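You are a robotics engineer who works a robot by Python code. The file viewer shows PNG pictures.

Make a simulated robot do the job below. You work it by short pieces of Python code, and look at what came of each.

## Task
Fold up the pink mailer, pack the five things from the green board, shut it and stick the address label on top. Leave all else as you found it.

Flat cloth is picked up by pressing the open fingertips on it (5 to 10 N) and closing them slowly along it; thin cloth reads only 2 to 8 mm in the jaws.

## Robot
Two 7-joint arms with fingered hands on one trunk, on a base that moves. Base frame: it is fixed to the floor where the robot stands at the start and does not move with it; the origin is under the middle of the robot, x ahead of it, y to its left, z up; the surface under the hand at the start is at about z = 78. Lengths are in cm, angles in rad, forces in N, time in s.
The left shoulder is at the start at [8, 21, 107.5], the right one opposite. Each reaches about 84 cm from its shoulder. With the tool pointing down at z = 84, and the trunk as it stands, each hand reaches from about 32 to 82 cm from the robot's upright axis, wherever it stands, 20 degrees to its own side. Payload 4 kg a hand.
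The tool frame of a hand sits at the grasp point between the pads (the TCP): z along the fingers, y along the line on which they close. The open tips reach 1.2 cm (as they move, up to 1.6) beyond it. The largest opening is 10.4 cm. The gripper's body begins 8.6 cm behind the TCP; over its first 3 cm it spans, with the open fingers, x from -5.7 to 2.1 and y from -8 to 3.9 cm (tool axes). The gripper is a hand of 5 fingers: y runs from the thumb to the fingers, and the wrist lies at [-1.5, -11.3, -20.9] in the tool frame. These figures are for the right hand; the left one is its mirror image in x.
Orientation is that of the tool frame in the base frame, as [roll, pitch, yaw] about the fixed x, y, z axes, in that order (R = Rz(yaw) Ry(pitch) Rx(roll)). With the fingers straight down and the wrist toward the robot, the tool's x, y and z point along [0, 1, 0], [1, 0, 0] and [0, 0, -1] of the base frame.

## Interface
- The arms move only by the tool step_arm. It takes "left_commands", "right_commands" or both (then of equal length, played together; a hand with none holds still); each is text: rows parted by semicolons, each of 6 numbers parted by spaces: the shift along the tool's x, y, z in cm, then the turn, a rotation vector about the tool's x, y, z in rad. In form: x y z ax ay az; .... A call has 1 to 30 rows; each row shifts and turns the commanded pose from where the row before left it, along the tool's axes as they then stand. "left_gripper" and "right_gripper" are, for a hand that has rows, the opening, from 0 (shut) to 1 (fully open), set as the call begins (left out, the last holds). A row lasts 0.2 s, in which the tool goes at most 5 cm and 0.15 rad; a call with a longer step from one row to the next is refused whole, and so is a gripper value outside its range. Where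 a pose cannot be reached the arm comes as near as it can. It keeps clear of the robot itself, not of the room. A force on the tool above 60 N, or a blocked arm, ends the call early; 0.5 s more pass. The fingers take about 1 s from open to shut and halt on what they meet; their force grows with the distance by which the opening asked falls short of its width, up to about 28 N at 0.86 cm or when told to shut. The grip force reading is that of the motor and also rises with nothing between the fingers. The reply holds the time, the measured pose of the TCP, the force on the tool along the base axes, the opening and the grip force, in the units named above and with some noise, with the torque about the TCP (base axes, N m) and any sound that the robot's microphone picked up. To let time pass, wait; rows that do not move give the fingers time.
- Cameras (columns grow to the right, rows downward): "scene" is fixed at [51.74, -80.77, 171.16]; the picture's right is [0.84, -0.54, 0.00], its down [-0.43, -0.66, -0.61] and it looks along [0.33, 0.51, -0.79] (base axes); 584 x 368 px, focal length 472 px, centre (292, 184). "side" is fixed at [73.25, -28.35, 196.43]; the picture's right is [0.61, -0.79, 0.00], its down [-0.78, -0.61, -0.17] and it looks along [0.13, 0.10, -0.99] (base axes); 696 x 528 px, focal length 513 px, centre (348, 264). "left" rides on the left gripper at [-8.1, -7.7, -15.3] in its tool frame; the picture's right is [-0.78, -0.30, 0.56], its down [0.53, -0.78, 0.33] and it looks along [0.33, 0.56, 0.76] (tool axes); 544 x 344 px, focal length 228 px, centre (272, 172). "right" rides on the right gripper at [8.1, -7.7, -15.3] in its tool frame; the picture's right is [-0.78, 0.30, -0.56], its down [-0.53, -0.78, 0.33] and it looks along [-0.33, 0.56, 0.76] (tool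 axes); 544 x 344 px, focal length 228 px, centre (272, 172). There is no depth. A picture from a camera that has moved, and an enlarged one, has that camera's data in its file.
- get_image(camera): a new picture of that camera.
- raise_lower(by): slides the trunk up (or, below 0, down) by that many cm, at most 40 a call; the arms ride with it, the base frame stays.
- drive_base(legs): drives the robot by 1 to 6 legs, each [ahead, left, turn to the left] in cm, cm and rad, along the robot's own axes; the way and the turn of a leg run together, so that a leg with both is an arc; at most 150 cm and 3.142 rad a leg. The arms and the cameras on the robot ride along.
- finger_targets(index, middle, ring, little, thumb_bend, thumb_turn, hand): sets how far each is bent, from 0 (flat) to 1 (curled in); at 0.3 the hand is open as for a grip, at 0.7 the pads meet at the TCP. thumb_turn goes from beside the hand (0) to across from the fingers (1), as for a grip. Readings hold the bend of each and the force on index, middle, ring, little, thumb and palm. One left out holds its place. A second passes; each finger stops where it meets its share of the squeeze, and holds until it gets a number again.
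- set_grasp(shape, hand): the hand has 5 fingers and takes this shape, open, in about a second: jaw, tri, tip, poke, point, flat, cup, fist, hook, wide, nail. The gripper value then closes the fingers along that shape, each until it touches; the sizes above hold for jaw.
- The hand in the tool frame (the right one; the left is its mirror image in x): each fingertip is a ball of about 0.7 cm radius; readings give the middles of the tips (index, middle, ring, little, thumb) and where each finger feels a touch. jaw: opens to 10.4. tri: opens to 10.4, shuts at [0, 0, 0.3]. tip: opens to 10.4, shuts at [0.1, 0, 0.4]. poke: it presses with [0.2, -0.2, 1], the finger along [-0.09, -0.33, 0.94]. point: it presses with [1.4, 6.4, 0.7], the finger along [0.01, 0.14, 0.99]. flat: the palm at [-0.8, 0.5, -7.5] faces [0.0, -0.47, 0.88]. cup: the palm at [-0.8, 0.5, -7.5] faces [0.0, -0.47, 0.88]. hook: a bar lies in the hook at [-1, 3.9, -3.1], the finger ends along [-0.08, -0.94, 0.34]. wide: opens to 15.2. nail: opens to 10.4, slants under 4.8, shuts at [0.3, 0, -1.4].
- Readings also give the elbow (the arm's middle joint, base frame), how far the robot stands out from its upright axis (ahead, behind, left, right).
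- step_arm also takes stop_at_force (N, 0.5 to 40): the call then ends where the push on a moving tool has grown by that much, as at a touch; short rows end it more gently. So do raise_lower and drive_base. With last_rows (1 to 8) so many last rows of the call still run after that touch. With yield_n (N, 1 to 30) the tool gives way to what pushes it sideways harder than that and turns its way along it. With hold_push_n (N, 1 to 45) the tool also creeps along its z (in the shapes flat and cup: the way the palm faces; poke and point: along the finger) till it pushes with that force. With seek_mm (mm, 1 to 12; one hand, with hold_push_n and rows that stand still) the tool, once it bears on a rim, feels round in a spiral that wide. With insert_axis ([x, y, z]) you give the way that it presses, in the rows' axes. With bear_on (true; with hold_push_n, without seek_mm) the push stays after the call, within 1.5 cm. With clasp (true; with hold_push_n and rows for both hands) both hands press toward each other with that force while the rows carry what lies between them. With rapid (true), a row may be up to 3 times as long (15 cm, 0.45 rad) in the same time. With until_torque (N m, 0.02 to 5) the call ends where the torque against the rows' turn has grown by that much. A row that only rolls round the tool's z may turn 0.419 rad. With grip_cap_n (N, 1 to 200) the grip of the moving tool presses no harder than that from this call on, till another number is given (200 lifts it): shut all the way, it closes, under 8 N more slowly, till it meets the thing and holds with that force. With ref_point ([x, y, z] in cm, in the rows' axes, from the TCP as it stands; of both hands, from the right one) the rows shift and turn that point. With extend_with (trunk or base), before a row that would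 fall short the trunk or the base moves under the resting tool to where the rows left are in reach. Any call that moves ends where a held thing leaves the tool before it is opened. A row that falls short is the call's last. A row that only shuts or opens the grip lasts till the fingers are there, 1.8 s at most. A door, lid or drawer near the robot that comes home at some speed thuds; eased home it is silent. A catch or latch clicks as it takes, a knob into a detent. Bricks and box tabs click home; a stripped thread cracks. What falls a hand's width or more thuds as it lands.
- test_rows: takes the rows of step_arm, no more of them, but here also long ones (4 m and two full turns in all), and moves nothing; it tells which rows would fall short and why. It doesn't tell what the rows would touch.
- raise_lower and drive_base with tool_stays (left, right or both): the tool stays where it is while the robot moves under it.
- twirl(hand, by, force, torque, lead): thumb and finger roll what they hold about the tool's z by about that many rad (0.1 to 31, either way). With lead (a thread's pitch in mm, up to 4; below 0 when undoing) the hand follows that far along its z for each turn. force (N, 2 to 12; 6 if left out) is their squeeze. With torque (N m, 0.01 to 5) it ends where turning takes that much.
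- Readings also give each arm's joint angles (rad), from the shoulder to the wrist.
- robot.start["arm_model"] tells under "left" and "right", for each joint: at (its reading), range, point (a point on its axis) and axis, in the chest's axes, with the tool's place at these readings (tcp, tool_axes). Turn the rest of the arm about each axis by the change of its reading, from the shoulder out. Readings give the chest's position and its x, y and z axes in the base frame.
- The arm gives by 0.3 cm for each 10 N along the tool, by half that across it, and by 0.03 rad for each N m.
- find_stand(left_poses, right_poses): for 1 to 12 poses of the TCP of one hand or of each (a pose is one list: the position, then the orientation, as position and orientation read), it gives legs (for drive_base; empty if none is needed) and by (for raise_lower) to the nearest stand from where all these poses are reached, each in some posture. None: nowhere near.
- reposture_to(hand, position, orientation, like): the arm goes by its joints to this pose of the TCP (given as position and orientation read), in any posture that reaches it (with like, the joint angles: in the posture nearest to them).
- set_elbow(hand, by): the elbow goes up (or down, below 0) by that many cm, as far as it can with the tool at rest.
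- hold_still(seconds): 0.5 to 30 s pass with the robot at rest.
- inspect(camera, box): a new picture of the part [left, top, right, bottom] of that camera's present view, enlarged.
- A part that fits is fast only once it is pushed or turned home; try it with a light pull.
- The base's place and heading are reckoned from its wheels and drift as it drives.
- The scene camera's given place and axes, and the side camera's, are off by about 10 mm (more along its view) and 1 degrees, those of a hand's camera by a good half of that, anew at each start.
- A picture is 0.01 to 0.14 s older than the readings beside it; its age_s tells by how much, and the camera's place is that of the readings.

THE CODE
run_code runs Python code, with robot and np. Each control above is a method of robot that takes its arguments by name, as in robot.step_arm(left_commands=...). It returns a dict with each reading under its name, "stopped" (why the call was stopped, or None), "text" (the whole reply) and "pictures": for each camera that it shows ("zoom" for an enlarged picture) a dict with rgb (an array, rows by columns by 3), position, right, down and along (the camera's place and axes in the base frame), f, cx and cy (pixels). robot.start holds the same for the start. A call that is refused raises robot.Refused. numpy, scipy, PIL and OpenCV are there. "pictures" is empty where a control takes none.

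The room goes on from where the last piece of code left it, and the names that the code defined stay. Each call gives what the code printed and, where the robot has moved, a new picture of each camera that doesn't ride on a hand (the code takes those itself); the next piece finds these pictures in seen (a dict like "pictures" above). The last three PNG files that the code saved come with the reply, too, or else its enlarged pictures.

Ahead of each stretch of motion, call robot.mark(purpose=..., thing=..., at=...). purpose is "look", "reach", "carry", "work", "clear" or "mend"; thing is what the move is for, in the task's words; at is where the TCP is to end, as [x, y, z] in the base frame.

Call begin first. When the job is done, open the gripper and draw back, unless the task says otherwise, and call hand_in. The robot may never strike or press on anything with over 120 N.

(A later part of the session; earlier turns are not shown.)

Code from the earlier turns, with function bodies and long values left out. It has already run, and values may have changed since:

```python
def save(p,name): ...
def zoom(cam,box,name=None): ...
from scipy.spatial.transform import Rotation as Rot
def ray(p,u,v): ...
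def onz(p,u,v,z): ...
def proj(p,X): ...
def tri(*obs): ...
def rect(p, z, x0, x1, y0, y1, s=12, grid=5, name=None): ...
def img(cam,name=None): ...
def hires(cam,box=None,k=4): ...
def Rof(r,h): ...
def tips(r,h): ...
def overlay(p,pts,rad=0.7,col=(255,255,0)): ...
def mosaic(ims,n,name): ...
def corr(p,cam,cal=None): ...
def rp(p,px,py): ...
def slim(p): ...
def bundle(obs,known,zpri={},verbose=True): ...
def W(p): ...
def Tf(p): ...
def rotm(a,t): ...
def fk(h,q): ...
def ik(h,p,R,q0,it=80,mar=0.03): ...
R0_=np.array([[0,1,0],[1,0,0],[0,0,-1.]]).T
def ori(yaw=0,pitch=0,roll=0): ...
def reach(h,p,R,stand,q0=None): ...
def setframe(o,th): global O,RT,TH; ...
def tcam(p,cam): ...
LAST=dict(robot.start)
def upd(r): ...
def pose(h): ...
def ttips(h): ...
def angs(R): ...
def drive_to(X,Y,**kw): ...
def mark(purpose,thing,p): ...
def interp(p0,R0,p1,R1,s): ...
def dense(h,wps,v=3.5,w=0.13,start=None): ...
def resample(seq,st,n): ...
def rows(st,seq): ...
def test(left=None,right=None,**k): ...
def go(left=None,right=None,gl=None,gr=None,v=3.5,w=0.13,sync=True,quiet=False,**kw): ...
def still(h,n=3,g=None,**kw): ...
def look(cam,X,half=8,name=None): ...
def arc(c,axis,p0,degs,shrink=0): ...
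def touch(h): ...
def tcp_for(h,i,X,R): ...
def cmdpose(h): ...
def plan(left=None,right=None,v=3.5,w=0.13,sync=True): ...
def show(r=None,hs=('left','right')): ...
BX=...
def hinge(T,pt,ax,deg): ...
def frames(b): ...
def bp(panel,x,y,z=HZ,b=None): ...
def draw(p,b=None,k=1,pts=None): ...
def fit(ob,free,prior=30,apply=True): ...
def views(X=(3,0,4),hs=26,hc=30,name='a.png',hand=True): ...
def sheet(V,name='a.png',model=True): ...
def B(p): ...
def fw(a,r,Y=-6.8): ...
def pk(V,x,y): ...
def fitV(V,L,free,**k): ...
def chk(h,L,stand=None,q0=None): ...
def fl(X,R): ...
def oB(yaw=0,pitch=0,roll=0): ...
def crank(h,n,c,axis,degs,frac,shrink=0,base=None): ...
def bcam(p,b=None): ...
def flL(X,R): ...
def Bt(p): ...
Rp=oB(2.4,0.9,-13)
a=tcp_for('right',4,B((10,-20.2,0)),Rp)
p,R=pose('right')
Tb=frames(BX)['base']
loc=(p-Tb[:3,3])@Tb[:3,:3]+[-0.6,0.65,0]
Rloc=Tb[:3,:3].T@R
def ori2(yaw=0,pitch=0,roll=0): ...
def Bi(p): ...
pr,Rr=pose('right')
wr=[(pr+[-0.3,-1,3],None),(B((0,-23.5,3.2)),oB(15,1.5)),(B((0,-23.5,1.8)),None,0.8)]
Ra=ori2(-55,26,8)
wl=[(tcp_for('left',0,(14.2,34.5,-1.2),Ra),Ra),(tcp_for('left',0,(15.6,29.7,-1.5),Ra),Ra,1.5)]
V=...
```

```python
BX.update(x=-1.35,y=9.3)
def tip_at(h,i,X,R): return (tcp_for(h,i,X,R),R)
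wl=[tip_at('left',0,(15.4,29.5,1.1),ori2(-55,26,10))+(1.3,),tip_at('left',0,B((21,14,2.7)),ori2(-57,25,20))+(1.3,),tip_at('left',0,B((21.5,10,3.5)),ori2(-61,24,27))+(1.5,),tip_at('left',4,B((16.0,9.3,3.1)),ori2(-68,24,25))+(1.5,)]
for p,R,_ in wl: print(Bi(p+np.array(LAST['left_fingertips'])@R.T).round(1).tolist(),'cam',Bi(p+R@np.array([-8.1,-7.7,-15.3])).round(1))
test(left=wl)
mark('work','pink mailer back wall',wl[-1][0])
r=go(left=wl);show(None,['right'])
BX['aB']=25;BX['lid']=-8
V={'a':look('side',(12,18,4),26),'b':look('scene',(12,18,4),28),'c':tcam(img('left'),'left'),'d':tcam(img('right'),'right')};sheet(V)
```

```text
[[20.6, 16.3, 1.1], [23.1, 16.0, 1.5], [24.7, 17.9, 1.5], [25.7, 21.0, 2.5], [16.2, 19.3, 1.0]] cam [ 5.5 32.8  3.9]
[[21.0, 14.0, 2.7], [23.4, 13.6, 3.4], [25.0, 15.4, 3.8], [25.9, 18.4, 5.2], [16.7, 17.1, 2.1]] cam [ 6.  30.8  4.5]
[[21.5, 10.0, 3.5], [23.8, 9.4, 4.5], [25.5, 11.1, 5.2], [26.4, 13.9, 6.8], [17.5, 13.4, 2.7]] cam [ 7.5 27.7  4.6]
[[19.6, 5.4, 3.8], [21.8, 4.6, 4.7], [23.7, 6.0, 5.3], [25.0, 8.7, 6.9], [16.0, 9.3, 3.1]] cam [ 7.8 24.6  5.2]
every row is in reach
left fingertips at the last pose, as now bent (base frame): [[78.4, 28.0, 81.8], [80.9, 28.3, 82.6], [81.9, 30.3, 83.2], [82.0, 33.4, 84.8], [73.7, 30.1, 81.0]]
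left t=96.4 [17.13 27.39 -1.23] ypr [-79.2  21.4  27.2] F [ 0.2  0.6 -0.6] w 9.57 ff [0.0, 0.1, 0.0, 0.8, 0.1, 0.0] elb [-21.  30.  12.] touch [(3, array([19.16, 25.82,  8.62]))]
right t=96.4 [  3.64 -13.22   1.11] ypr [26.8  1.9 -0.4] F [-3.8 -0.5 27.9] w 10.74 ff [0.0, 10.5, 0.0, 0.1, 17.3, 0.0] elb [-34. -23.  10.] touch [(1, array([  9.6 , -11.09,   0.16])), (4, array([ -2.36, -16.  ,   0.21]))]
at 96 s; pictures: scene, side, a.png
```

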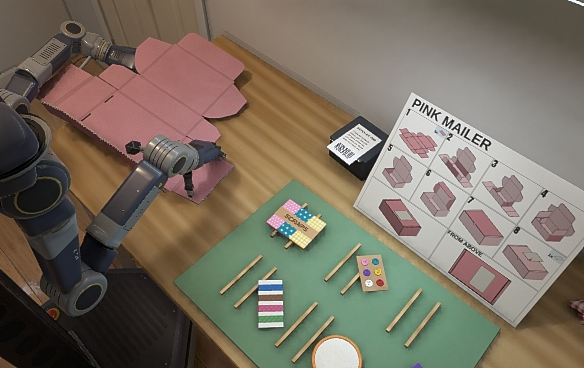

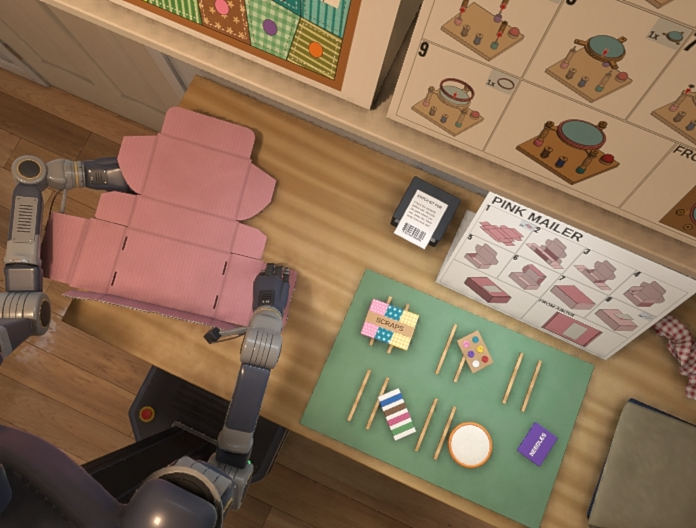

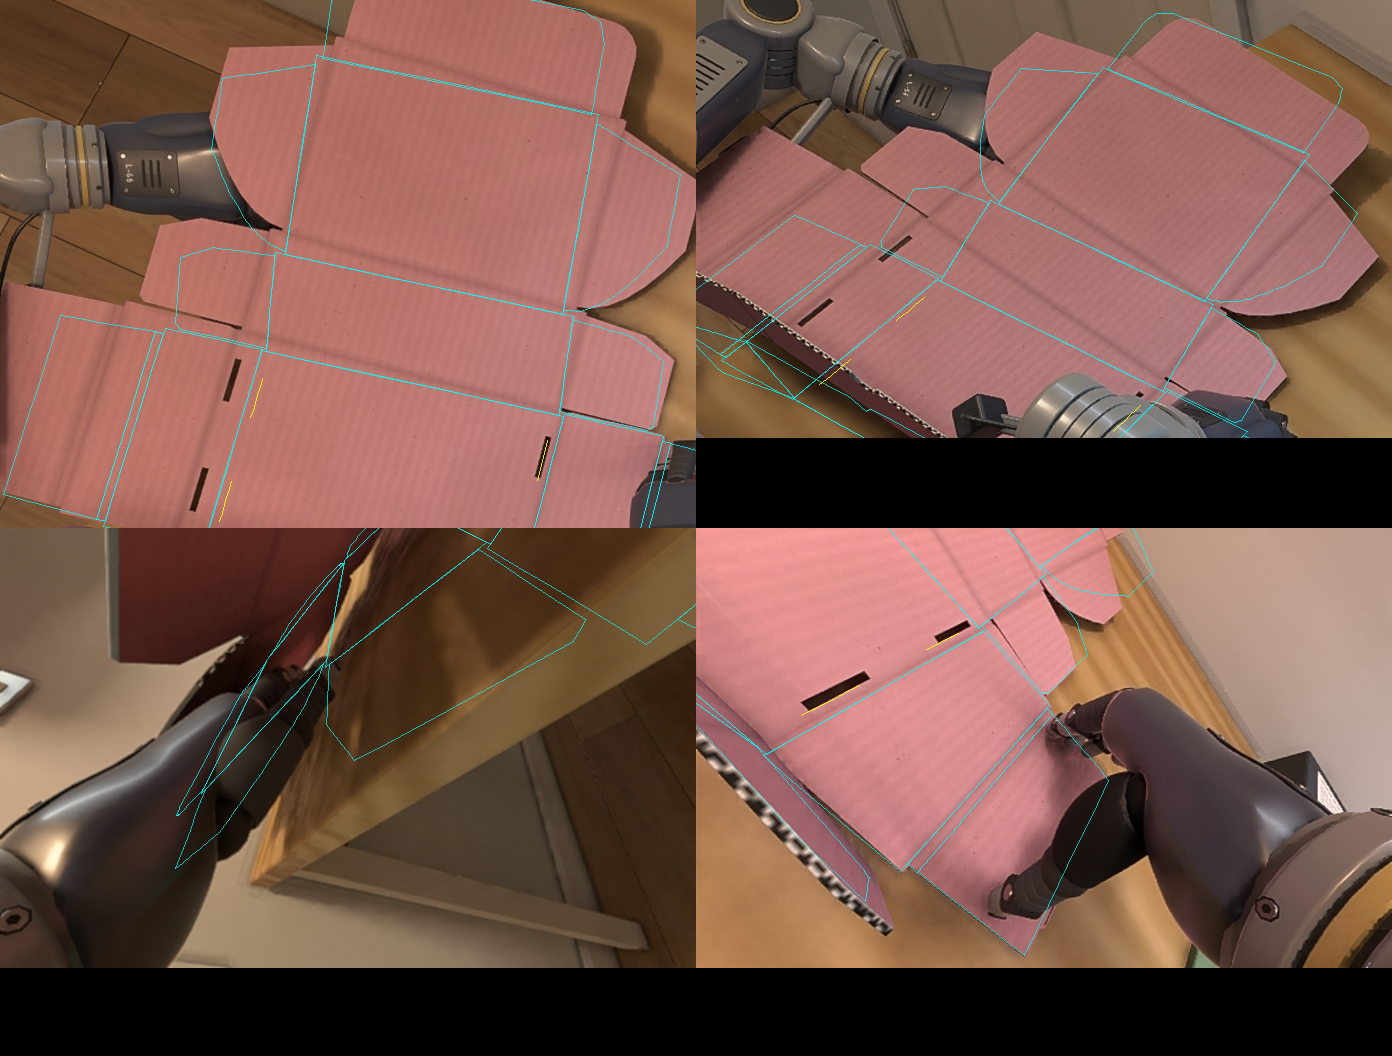

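```python
pr,Rr=pose('right')
Rin=ori2(12+90,0.5,25)
print(Rin[:,2],Rin[:,0])
def hr(X,R): return (B(X),R)
wr=[(pr+[0,0,3],None),hr((-1.5,-14,8.5),ori2(70,0,10)),hr((-3.2,-1.5,8.5),Rin)]
Ra=ori2(-80,23,12);wl=[tip_at('left',4,B((16.0,9.3,2.3)),Ra)]
print('cam',Bi(wl[0][0]+Ra@np.array([-8.1,-7.7,-15.3])).round(1),Bi(wl[0][0]+np.array(LAST['left_fingertips'])@Ra.T).round(1).tolist())
chk('right',[('mid',*wr[1]),('in',*wr[2]),('down',B((-3.3,0,1.2)),Rin)])
test(wl,wr+[(B((-3.3,0,1.2)),Rin)])
```

```text
[-0.42 -0.08 -0.91] [-0.89 -0.19  0.42]
cam [11.7 25.9  5.9] [[18.8, 4.8, 2.3], [21.0, 3.5, 2.7], [23.2, 4.5, 2.8], [25.4, 6.8, 4.0], [16.0, 9.3, 2.3]]
right mid err 0.0 margin 0.65 elb [-17. -39.  17.] wr [  1. -17.  29.] [ 0.78  0.77 -1.36  1.84  1.18 -1.36 -0.31]
right in err 0.0 margin 0.62 elb [ -5. -29.  23.] wr [ 8. -2. 27.] [ 0.16  1.03 -1.32  1.31  1.71 -1.39 -0.62]
right down err 0.0 margin 0.67 elb [ -7. -27.  20.] wr [ 8. -1. 19.] [ 0.08  0.88 -1.28  1.16  1.59 -1.34 -0.75]
every row is in reach
left fingertips at the last pose, as now bent (base frame): [[78.2, 27.0, 80.4], [80.7, 26.8, 80.7], [82.3, 28.6, 80.8], [83.3, 31.6, 82.0], [73.8, 29.9, 80.3]]
right fingertips at the last pose, as now bent (base frame): [[56.8, 18.2, 78.8], [58.1, 19.0, 78.0], [59.6, 19.7, 77.7], [61.8, 20.2, 78.6], [62.5, 7.7, 78.7]]
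at 96 s; pictures: scene, side
```

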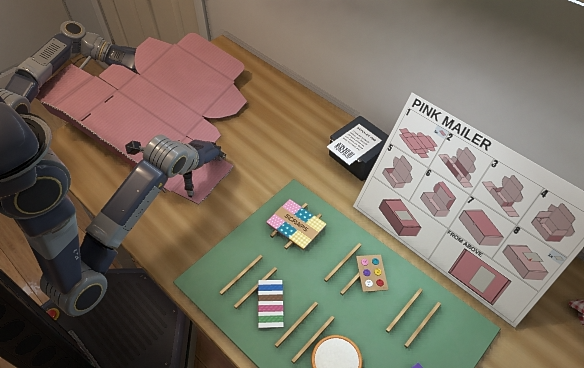

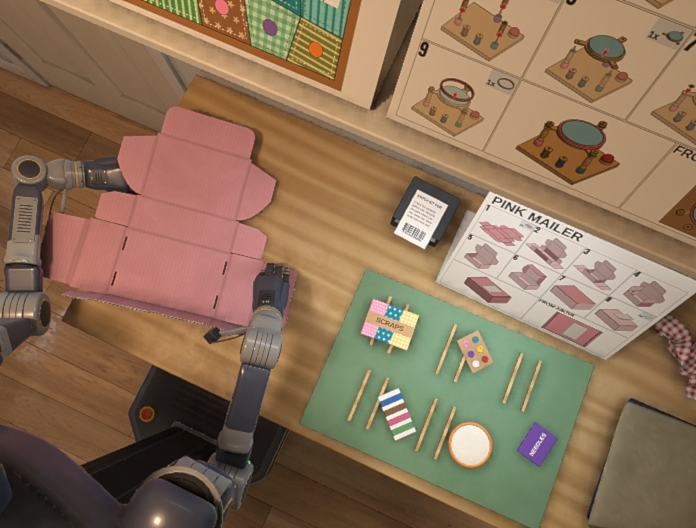

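```python
Rin=ori2(12+90,2,-25)
wr=[(pr+[0,0,3],None),hr((-1.5,-14,8),ori2(70,0,-8)),hr((-2.8,-1.5,7.5),Rin)]
chk('right',[('mid',*wr[1]),('in',*wr[2]),('down',B((-3.3,0,1.2)),Rin)])
test(wl,wr+[(B((-3.3,0,1.2)),Rin)])
mark('mend','pink mailer',wr[-1][0])
r=go(wl,wr,gr=0.55)
V={'a':look('side',(4,12,4),30),'b':look('scene',(4,12,4),32),'c':tcam(img('left'),'left'),'d':tcam(img('right'),'right')};sheet(V);print(Bi(ttips('right')))
```

```text
right mid err 0.0 margin 0.37 elb [-26. -25.  10.] wr [ -5. -15.  29.] [ 0.22  0.2  -0.59  2.04  0.49 -1.63 -0.71]
right in err 0.0 margin 0.60 elb [-24. -26.  10.] wr [-8. -6. 27.] [ 0.22  0.26 -1.    1.96  0.55 -1.36 -1.  ]
right down err 0.0 margin 0.73 elb [-29. -25.   9.] wr [-9. -5. 20.] [ 0.24  0.09 -1.01  1.83  0.46 -1.18 -1.16]
every row is in reach
left fingertips at the last pose, as now bent (base frame): [[78.2, 27.0, 80.4], [80.7, 26.8, 80.7], [82.3, 28.6, 80.8], [83.3, 31.6, 82.0], [73.8, 29.9, 80.3]]
right fingertips at the last pose, as now bent (base frame): [[57.0, 18.3, 78.4], [58.3, 19.1, 79.1], [59.5, 19.6, 80.1], [60.3, 19.5, 82.4], [62.6, 7.7, 78.6]]
left t=100.3 [17.15 25.84 -3.38] ypr [-85.   22.6  12.9] F [-0.3 -0.2  0.2] w 9.57 ff [0.1, 0.1, 0.1, 0.1, 0.0, 0.5] elb [-15.  32.  16.] touch None
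right t=100.3 [-4.06  7.27  7.25] ypr [103.    1.8 -24.7] F [ 0.1  0.4 -0.1] w 10.45 ff [0.1, 0.0, 0.0, 0.0, 0.0, 0.1] elb [-27. -23.   9.] touch None
[[-3.61  4.39  6.99]
 [-2.08  4.45  7.54]
 [-0.66  4.58  8.56]
 [ 0.04  4.1  10.9 ]
 [-2.84 -7.3   6.88]]
at 100 s; pictures: scene, side, a.png
```

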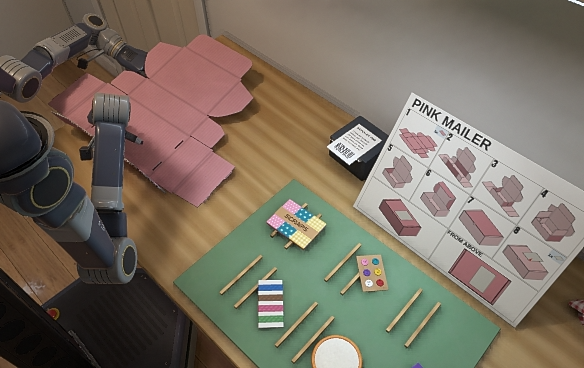

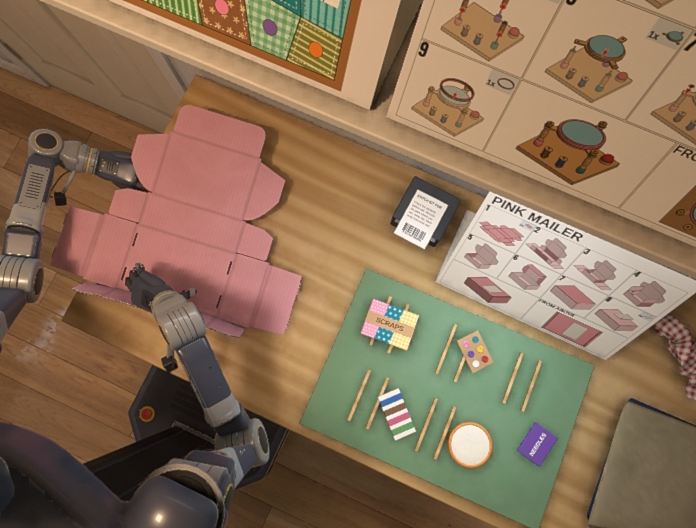

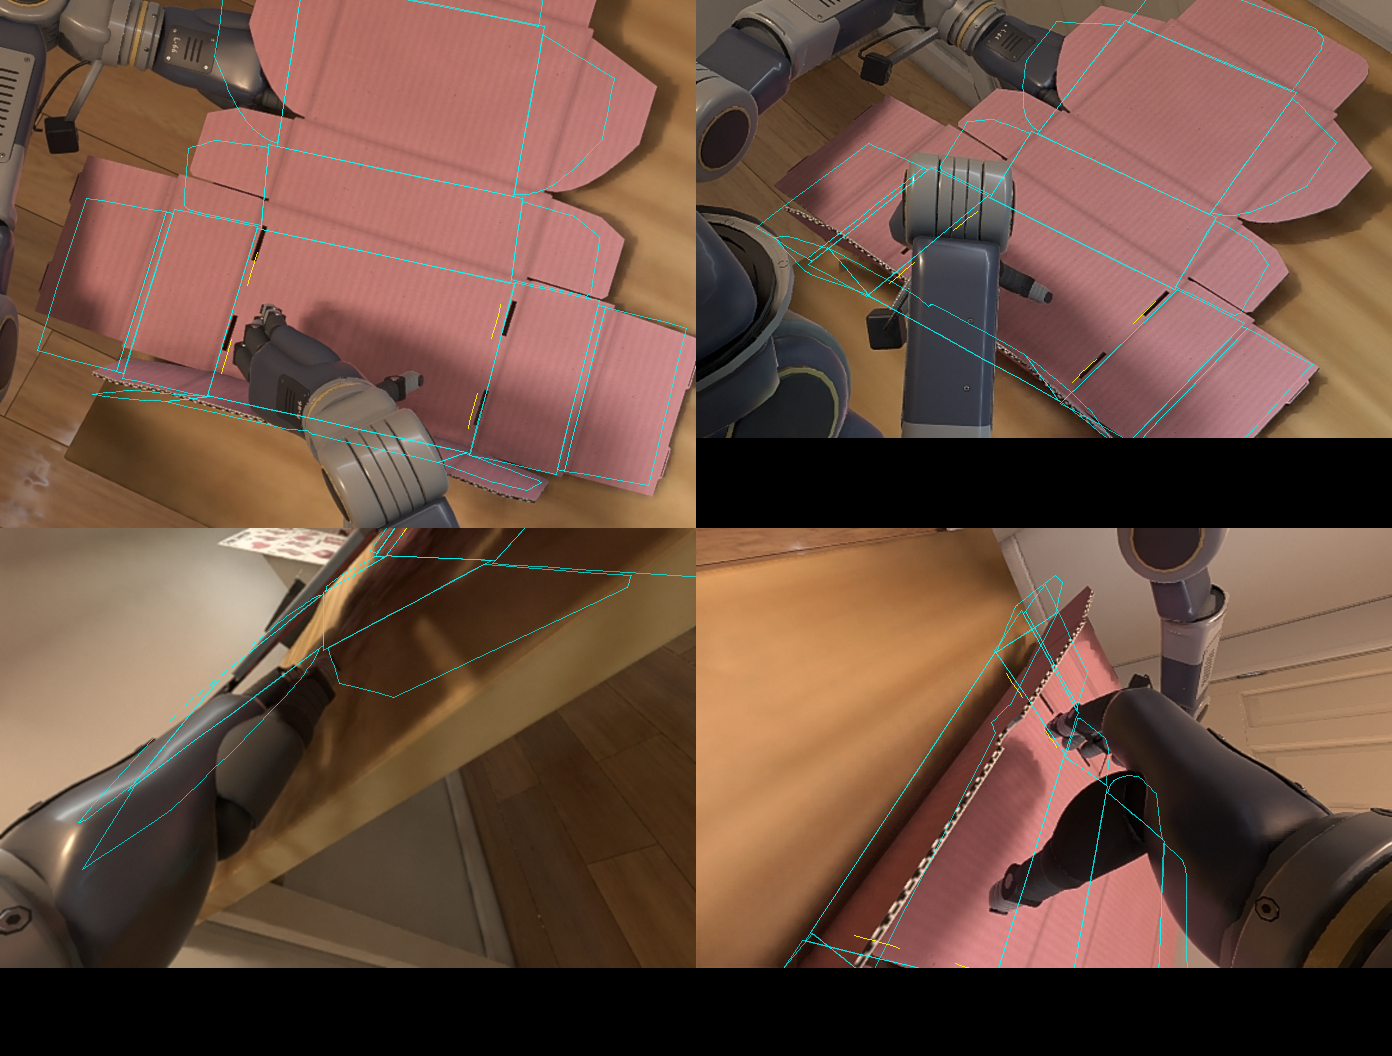

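```python
BX.update(z=2,rol=6,pit=-6,aB=2,lid=0,yaw=9,y=8.5)
fitV(V,[(259,243,'base',4.05,11.2,.25),(230,333,'base',-4.05,11.2,.25),(509.5,318,'base',4.05,-11.2,.25),(481,406,'base',-4.05,-11.2,.25),(657,86,'wR',27.3,-17.52,.25),(654,495,'uR',-7.08,-27.74,.25),(87,155,'uL',7.08,27.74,.25),(38,312,'uL',-7.08,27.74,.25),(1318,367,'uR',7.08,-27.74,.25),(1371,167,'wR',27.3,-17.52,.25),(1156,303,'base',4.05,-11.2,.25),(1093,364,'base',-4.05,-11.2,.25),(887,96,'uL',7.08,27.74,.25),(774,186,'uL',-7.08,27.74,.25),(1288,270,'eBR',13.55,-18.8,.25),(625,240,'eBR',13.55,-18.8,.25),(207,114,'eBL',13.55,18.8,.25)],['x','y','yaw','z','rol','pit','aB','sL','sR'])
sheet(V);print(LAST['right_width'],LAST['right_fingertips'],LAST['right_shape'])
```

```text
{'x': 0.03, 'y': 8.35, 'yaw': 7.6, 'z': 2.31, 'rol': 4.66, 'pit': -6.81, 'aB': 0.82, 'sL': -2.31, 'sR': 2.16} res(mm) [0.5 0.3 0.8 1.1 1.1 0.9 0.9 1.5 1.5 1.1 0.9 0.8 1.1 0.7 1.7 1.  0.4]
10.45 [[0.58, 5.81, 0.22], [-1.03, 5.86, 0.36], [-2.75, 5.99, 0.03], [-4.36, 5.58, -1.82], [-0.04, -5.89, 0.22]] wide
at 100 s; pictures: a.png
```

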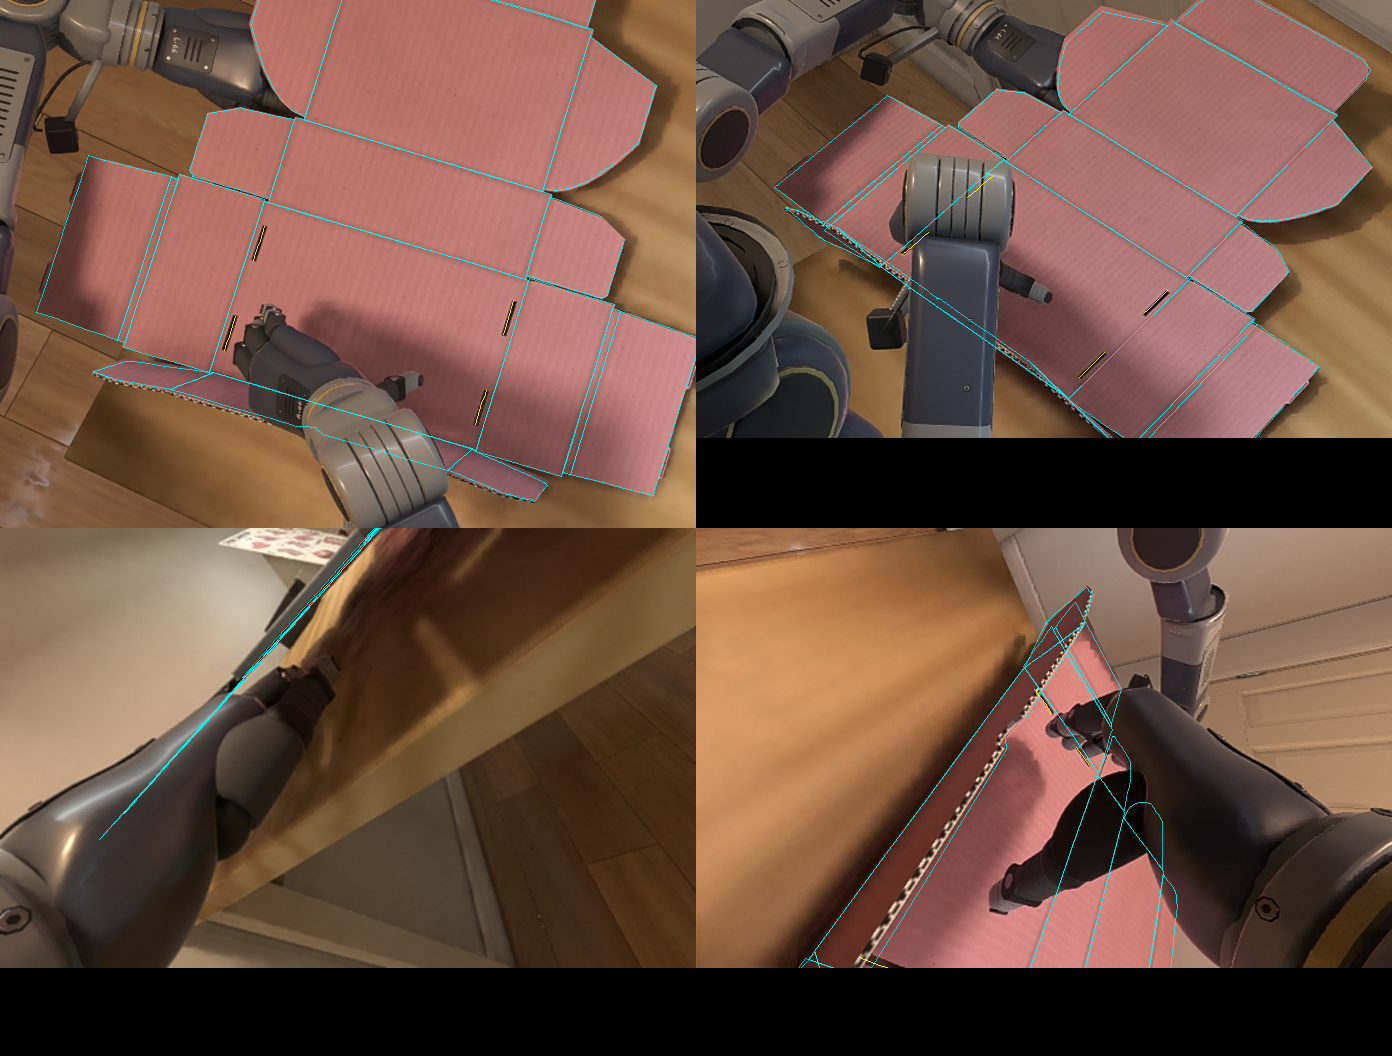

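```python
BX.update(x=0.05,y=8.45,yaw=7.6,z=0,rol=0,pit=0,sL=0,sR=0,aB=20)
Rin=ori2(7.6+90,1.5,-25)
wr=[(B((-3.2,0.5,5)),Rin,1.5),(B((-3.2,0.5,1.7)),Rin,1.0)]
mark('work','pink mailer',B((-3.2,0.5,1.3)))
r=go(right=wr,gr=0.55)
r=still('right',4,hold_push_n=22,bear_on=True);show(None,['left'])
V={'a':look('side',(4,12,4),30),'b':look('scene',(4,12,4),32),'c':tcam(img('left'),'left'),'d':tcam(img('right'),'right')};sheet(V);print(Bi(ttips('right')),Bi(ttips('left')))
```

```text
right t=102.1 [-2.93  8.42  1.83] ypr [ 98.4   1.3 -25.6] F [-2.1  1.6  8.4] w 9.82 ff [1.5, 0.0, 0.0, 0.1, 6.2, 0.1] elb [-29. -23.   9.] touch [(0, array([-4.05, 14.19,  0.99])), (4, array([-1.71,  2.2 ,  1.05]))]
right t=103.4 [-2.51  8.48  1.62] ypr [ 98.1   1.2 -25.7] F [-4.2 -2.9 20.4] w 9.72 ff [6.0, 0.0, 0.0, 0.0, 14.5, 0.0] elb [-29. -23.   9.] touch [(0, array([-3.87, 14.65,  0.78])), (4, array([-1.42,  1.89,  0.73]))]
left t=103.4 [17.1  25.87 -3.51] ypr [-85.1  22.4  13. ] F [ 0.8  0.3 -3.9] w 9.57 ff [4.0, 0.1, 0.1, 0.0, 0.4, 0.0] elb [-15.  32.  17.] touch [(0, array([14.59, 23.06,  4.77])), (4, array([12.27, 26.98,  3.9 ]))]
[[-2.97  6.25  1.27]
 [-1.5   6.23  1.86]
 [-0.1   6.35  2.91]
 [ 0.56  5.9   5.26]
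 [-2.33 -5.63  1.41]] [[17.15  7.19  2.02]
 [19.45  5.96  2.49]
 [21.42  7.14  2.56]
 [23.49  9.61  3.71]
 [14.17 11.36  2.11]]
at 103 s; pictures: scene, side, a.png
```

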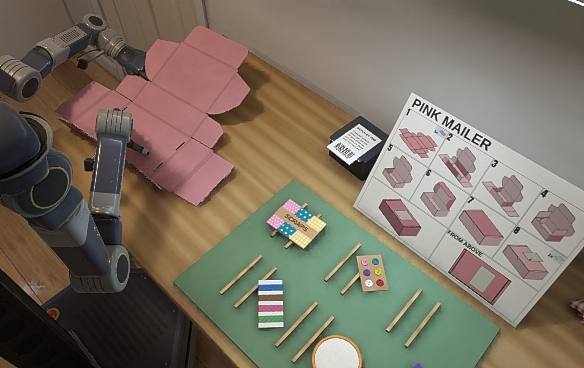

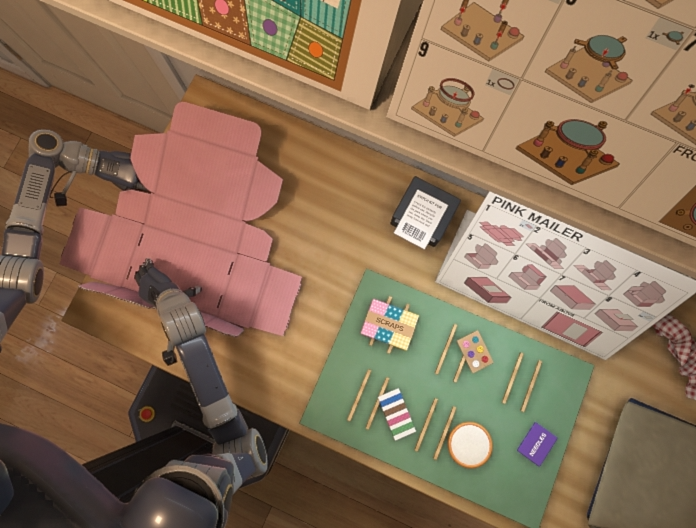

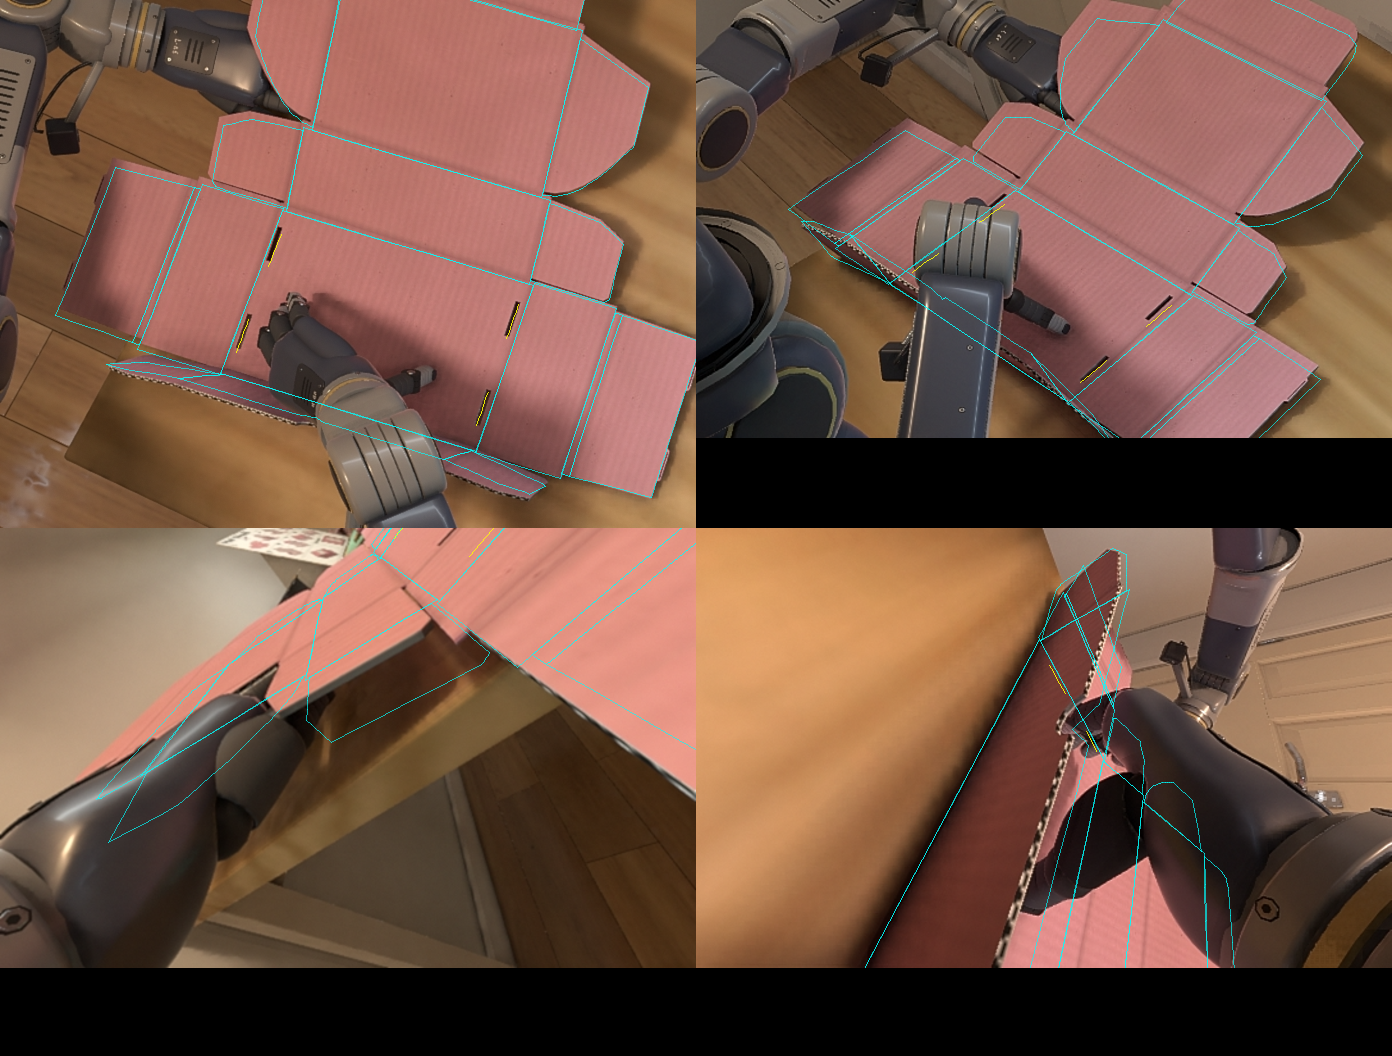

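```python
mark('work','pink mailer back wall',B((9,6,8.4)))
r=still('right',2,hold_push_n=32,bear_on=True)
def bw(a,r,Y): return B([7.7+r*np.cos(np.radians(a)),Y,0.2+r*np.sin(np.radians(a))])
wl=[tip_at('left',4,bw(a,rr,Y),ori2(7.6+yw,pt,ro)) for a,rr,Y,yw,pt,ro in[(17,7.6,10.5,-90,23,12),(22,8,9.3,-91,22,12),(30,8.2,8,-92,22,13),(40,8.2,7,-92,21,14),(50,8.2,6.5,-93,20,15),(60,8.2,6.5,-93,20,15),(70,8.2,6.5,-94,19,15),(78,8.2,6.5,-94,18,15),(84,8.2,6.5,-94,18,15)]]
test(left=wl)
r=go(left=wl);show(None,['right'])
BX['aB']=90
V={'a':look('side',(4,10,8),30),'b':look('scene',(4,10,12),36),'c':tcam(img('left'),'left'),'d':tcam(img('right'),'right')};sheet(V);print(Bi(ttips('right')),Bi(ttips('left')))
```

```text
right t=104.3 [-2.4   8.53  1.1 ] ypr [ 98.1   1.2 -25.7] F [-4.9 -4.4 23.8] w 9.65 ff [8.4, 0.0, 0.1, 0.0, 14.8, 0.0] elb [-29. -24.   9.] touch [(0, array([-3.8 , 14.75,  0.21])), (4, array([-1.49,  1.92,  0.18]))]
every row is in reach
left fingertips at the last pose, as now bent (base frame): [[74.7, 19.9, 86.4], [77.2, 19.6, 86.7], [78.9, 21.2, 86.9], [80.1, 24.0, 88.4], [70.4, 23.4, 86.3]]
left t=106.6 [12.77 20.25  3.29] ypr [-90.9  17.3  15.4] F [ 3.1 -0.1 -0.2] w 0.01 ff [0.1, 0.0, 0.0, 0.0, 2.6, 0.0] elb [-20.  30.  13.] touch [(4, array([ 6.98, 15.18,  8.55]))]
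right t=106.6 [-2.05  8.55  1.17] ypr [ 96.8   1.3 -25.9] F [-4.4 -3.  31.5] w 10.88 ff [11.8, 0.1, 0.1, 0.0, 19.7, 0.1] elb [-28. -24.   9.] touch [(0, array([-3.36, 14.92,  0.25])), (4, array([-1.37,  1.7 ,  0.29]))]
[[-2.36  6.27  0.83]
 [-0.9   6.22  1.43]
 [ 0.51  6.31  2.48]
 [ 1.14  5.83  4.83]
 [-2.1  -5.82  0.92]] [[11.09  1.8   8.15]
 [13.37  0.57  8.59]
 [15.4   1.5   8.75]
 [17.61  3.68 10.2 ]
 [ 8.58  6.33  8.44]]
at 107 s; pictures: scene, side, a.png
```

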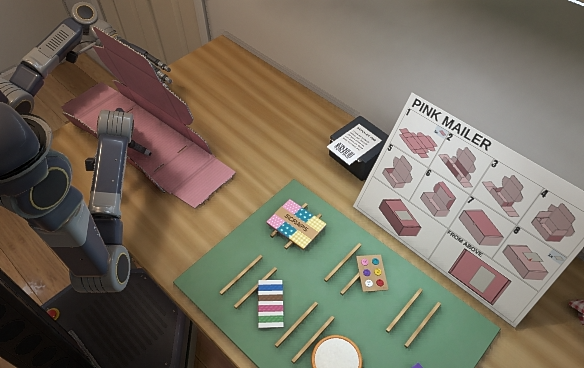

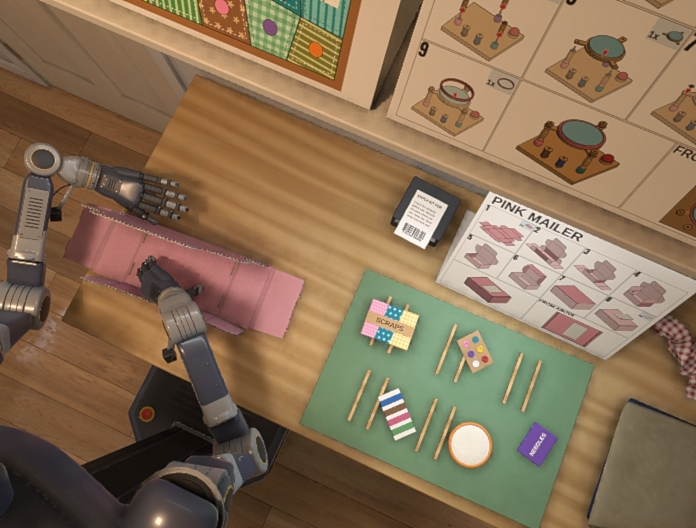

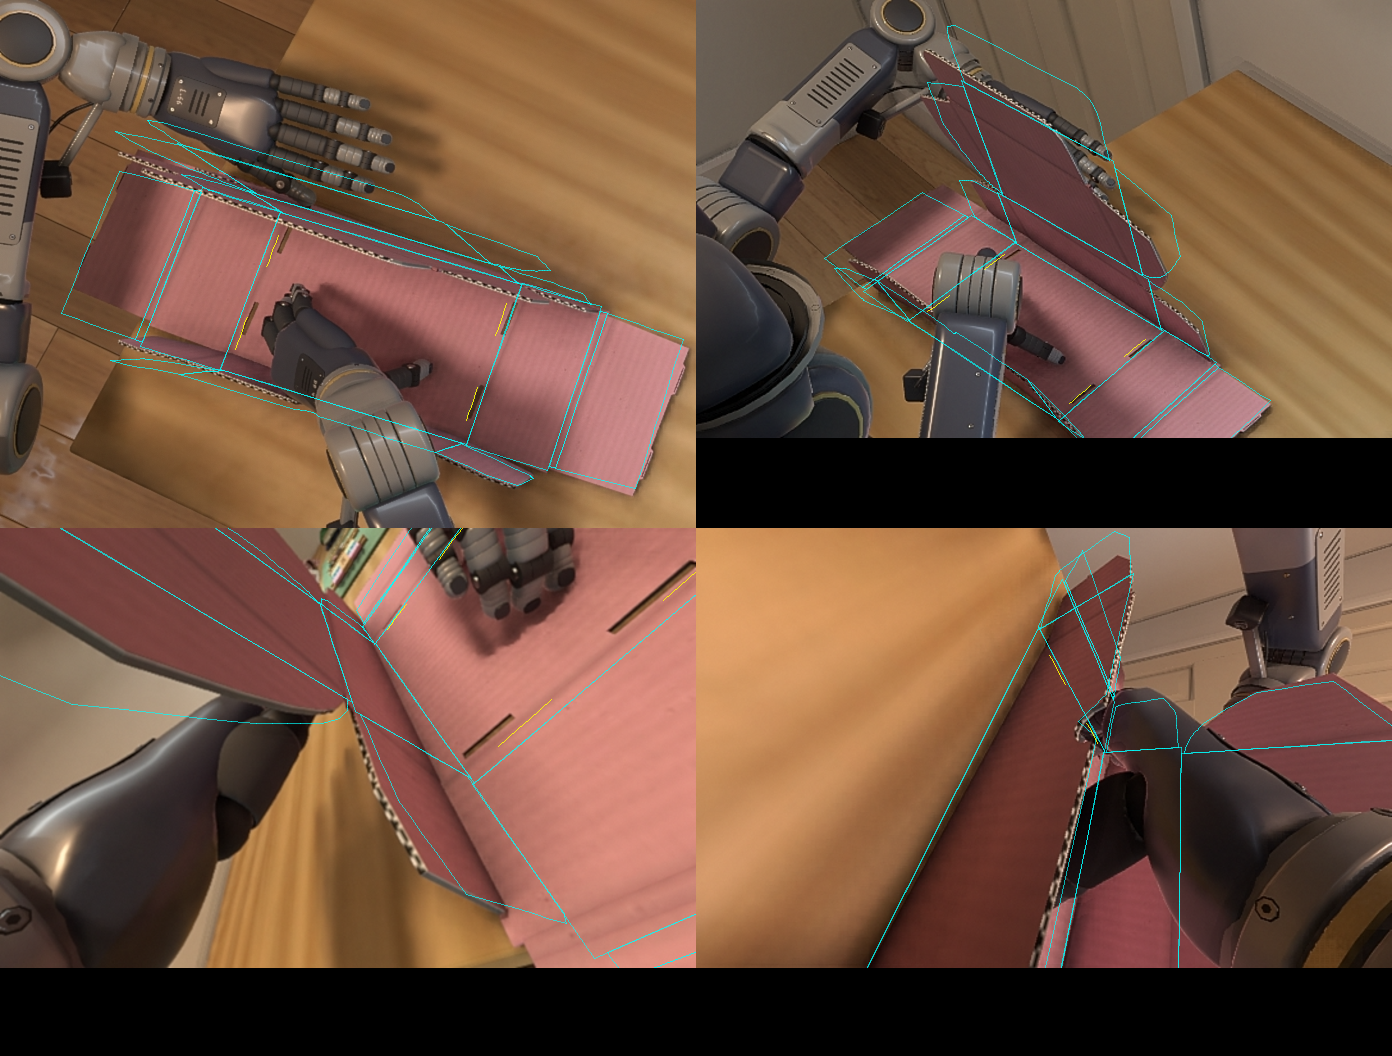

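```python
BX.update(x=0.5,yaw=6,aB=95)
fitV(V,[(283,239,'base',4.05,11.2,.25),(250,318,'base',-4.05,11.2,.25),(507,321,'base',4.05,-11.2,.25),(477,403,'base',-4.05,-11.2,.25),(688,347,'uR',7.08,-27.74,.25),(634,495,'uR',-7.08,-27.74,.25),(73,298,'uL',-7.08,27.74,.25),(1272,408,'uR',7.08,-27.74,.25),(1139,350,'base',4.05,-11.2,.25),(1083,395,'base',-4.05,-11.2,.25),(829,254,'uL',-7.08,27.74,.25),(489,736,'base',4.05,11.2,.25),(1199,335,'eBR',13.55,-18.8),(1160,248,'wR',22,-17.52),(1153,222,'wR',27.3,-17.52),(563,306,'wR',27.3,-17.52)][:12],['x','y','yaw'])
wl=[tip_at('left',4,bw(a,rr,6.5),ori2(BX['yaw']+yw,pt,ro)) for a,rr,yw,pt,ro in[(96,8.0,-95,17,13),(106,7.8,-96,16,11),(115,7.6,-97,15,9),(123,7.5,-98,14,7),(131,7.4,-98,14,5)]]
mark('work','pink mailer back wall',wl[-1][0])
r=go(left=wl,stop_at_force=12);show(None,['right'])
BX['aB']=135;BX['lid']=-22
V={'a':look('side',(0,10,8),30),'b':look('scene',(0,10,12),36),'c':tcam(img('left'),'left'),'d':tcam(img('right'),'right')};sheet(V);print(Bi(ttips('right')),Bi(ttips('left')))
```

```text
{'x': 0.7, 'y': 8.08, 'yaw': 5.23} res(mm) [ 2.7  5.1  1.5  1.2  0.9  0.9  3.2  1.2  1.   0.1 11.   5.6]
left t=109.8 [ 7.83 19.28  0.62] ypr [-93.8  14.7   4.8] F [5.8 2.  6.1] w 0.01 ff [0.0, 0.0, 0.1, 0.0, 7.5, 0.0] elb [-20.  30.  12.] touch [(4, array([ 3.21, 14.46,  5.77]))]
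right t=109.8 [-2.06  8.61  1.17] ypr [ 96.5   1.5 -26. ] F [-2.2 -3.8 33.6] w 10.84 ff [13.2, 0.0, 0.0, 0.1, 20.4, 0.0] elb [-28. -24.   9.] touch [(0, array([-3.32, 14.79,  0.25])), (4, array([-1.32,  1.75,  0.2 ]))]
[[-3.22  6.57  0.75]
 [-1.75  6.65  1.45]
 [-0.35  6.79  2.51]
 [ 0.3   6.33  4.86]
 [-2.5  -5.42  0.89]] [[ 5.34  2.12  5.38]
 [ 7.58  0.74  5.34]
 [ 9.66  1.54  5.21]
 [12.22  3.48  6.4 ]
 [ 3.65  6.61  6.48]]
at 110 s; pictures: scene, side, a.png
```

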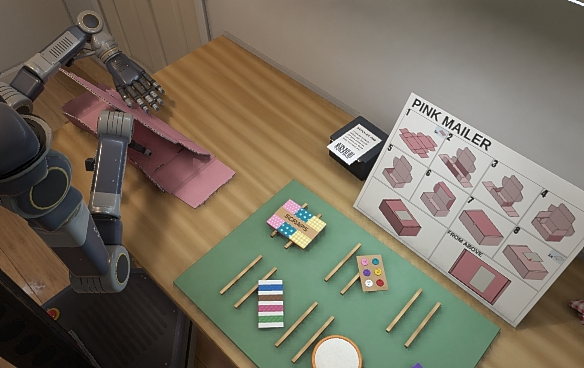

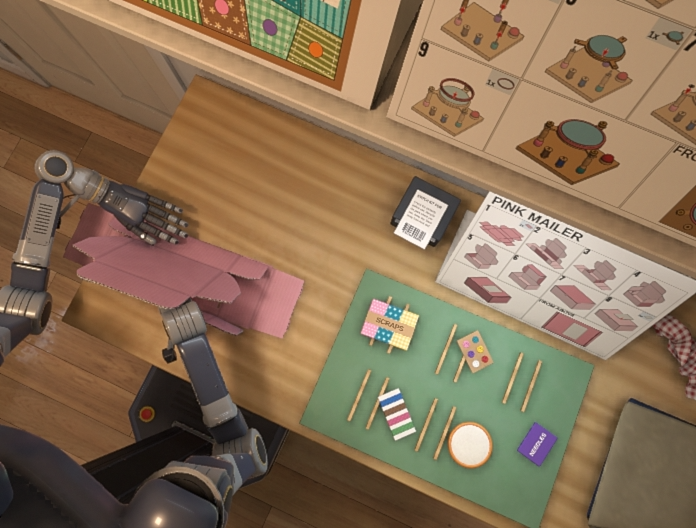

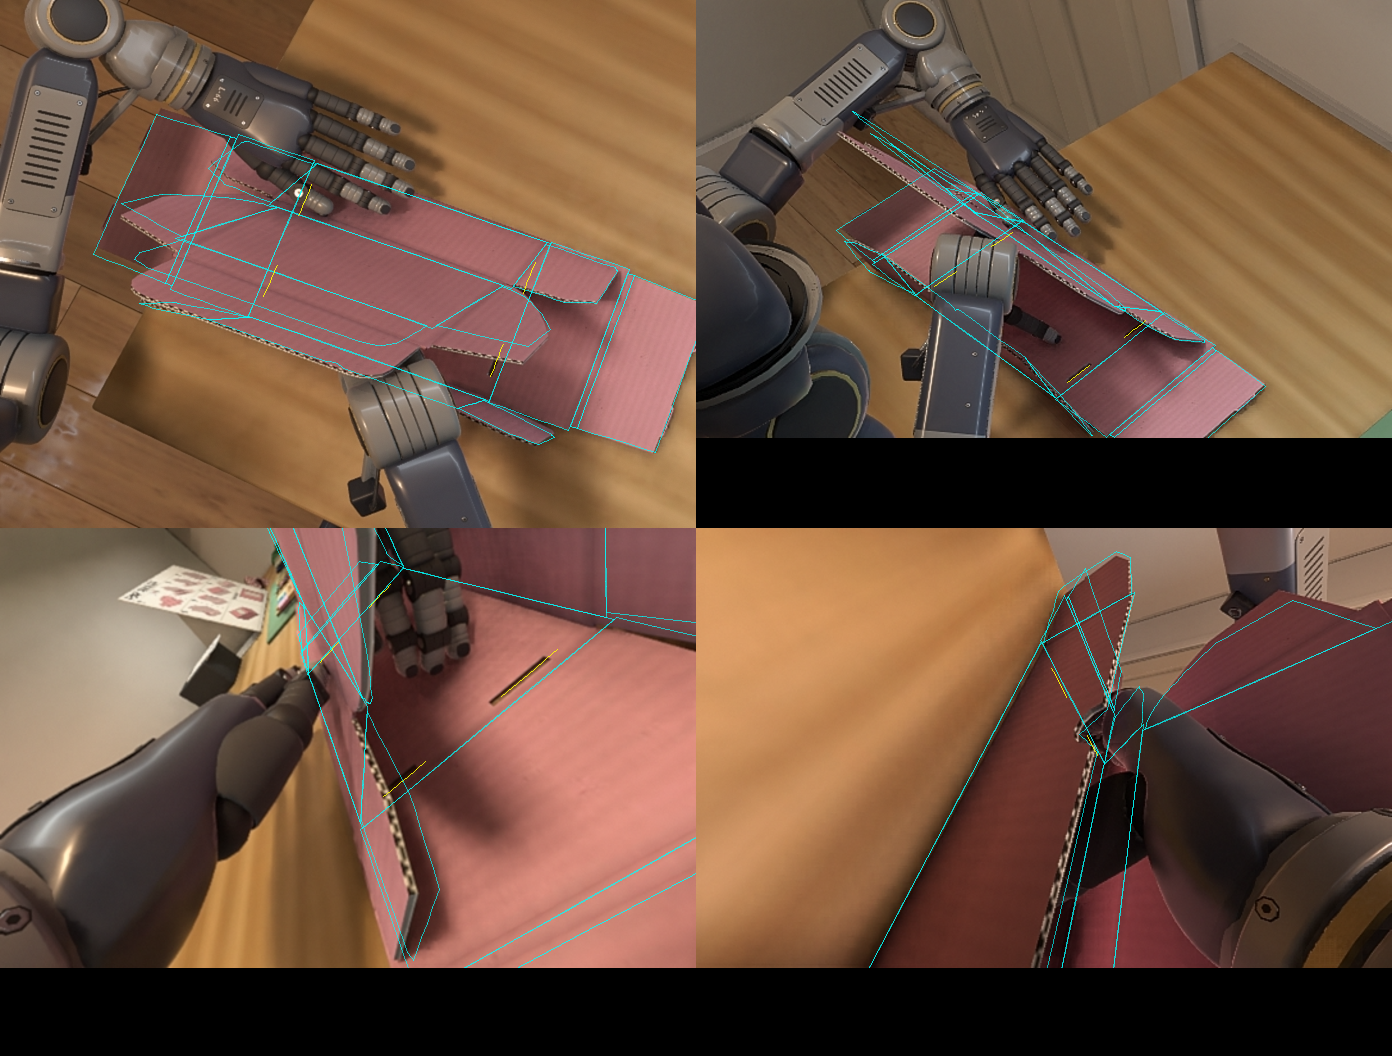

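```python
p,R=cmdpose('left');d=B([-0.68,0,-0.73])-B([0,0,0])
r=go(left=[(p+1.1*d,R,0.4)],stop_at_force=7)
r=upd(robot.hold_still(seconds=0.5));show(r,['left']);print(Bi(touch('left')[4]))
ftL0=np.array([-4.57,5.26,-4.58])
wl=[(bw(a,rr,Y)-ori2(BX['yaw']+yw,pt,ro)@ftL0,ori2(BX['yaw']+yw,pt,ro)) for a,rr,Y,yw,pt,ro in[(125,7.5,6.5,-98,14,6),(110,7.6,6.5,-96,15,8),(95,7.6,6.5,-95,16,10),(82,7.6,7,-94,17,10),(70,7.4,8,-93,17,10),(60,7.2,10,-92,17,10)]]
mark('clear','pink mailer back wall',wl[-1][0])
r=go(left=wl)
BX['aB']=78;BX['lid']=-8
V={'a':look('side',(4,10,8),30),'b':look('scene',(4,10,12),36),'c':tcam(img('left'),'left'),'d':tcam(img('right'),'right')};sheet(V)
```

```text
STOPPED: stopped in row 3 (left hand): the force on the tool changed by as much as was asked; the commanded pose now lies on the row's line, as far along as the tool got
  > stopped in row 3 (left hand): the force on the tool changed by as much as was asked; the commanded pose now lies on the row's line, as far along as the tool got
left t=111.2 [ 7.41 19.12  0.42] ypr [-93.2  15.6   4.1] F [6.  1.2 6.1] w 0.01 ff [0.1, 0.0, 0.0, 0.1, 9.0, 0.0] elb [-21.  30.  12.] touch [(4, array([ 2.93, 14.38,  5.53]))]
left t=111.7 [ 7.51 19.12  0.21] ypr [-93.3  15.    4.7] F [5.  3.  6.3] w 0.01 ff [0.0, 0.0, 0.0, 0.0, 9.3, 0.1] elb [-20.  29.  13.] touch [(4, array([ 2.88, 14.35,  5.34]))]
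[2.74 6.04 5.34]
left t=113.4 [16.32 22.8   1.58] ypr [-90.8  15.7  11.4] F [ 0.5  0.6 -0.5] w 0.01 ff [0.0, 0.0, 0.0, 0.0, 0.6, 0.0] elb [-15.  32.  16.] touch [(4, array([10.57, 17.75,  6.91]))]
at 113 s; pictures: scene, side, a.png
```

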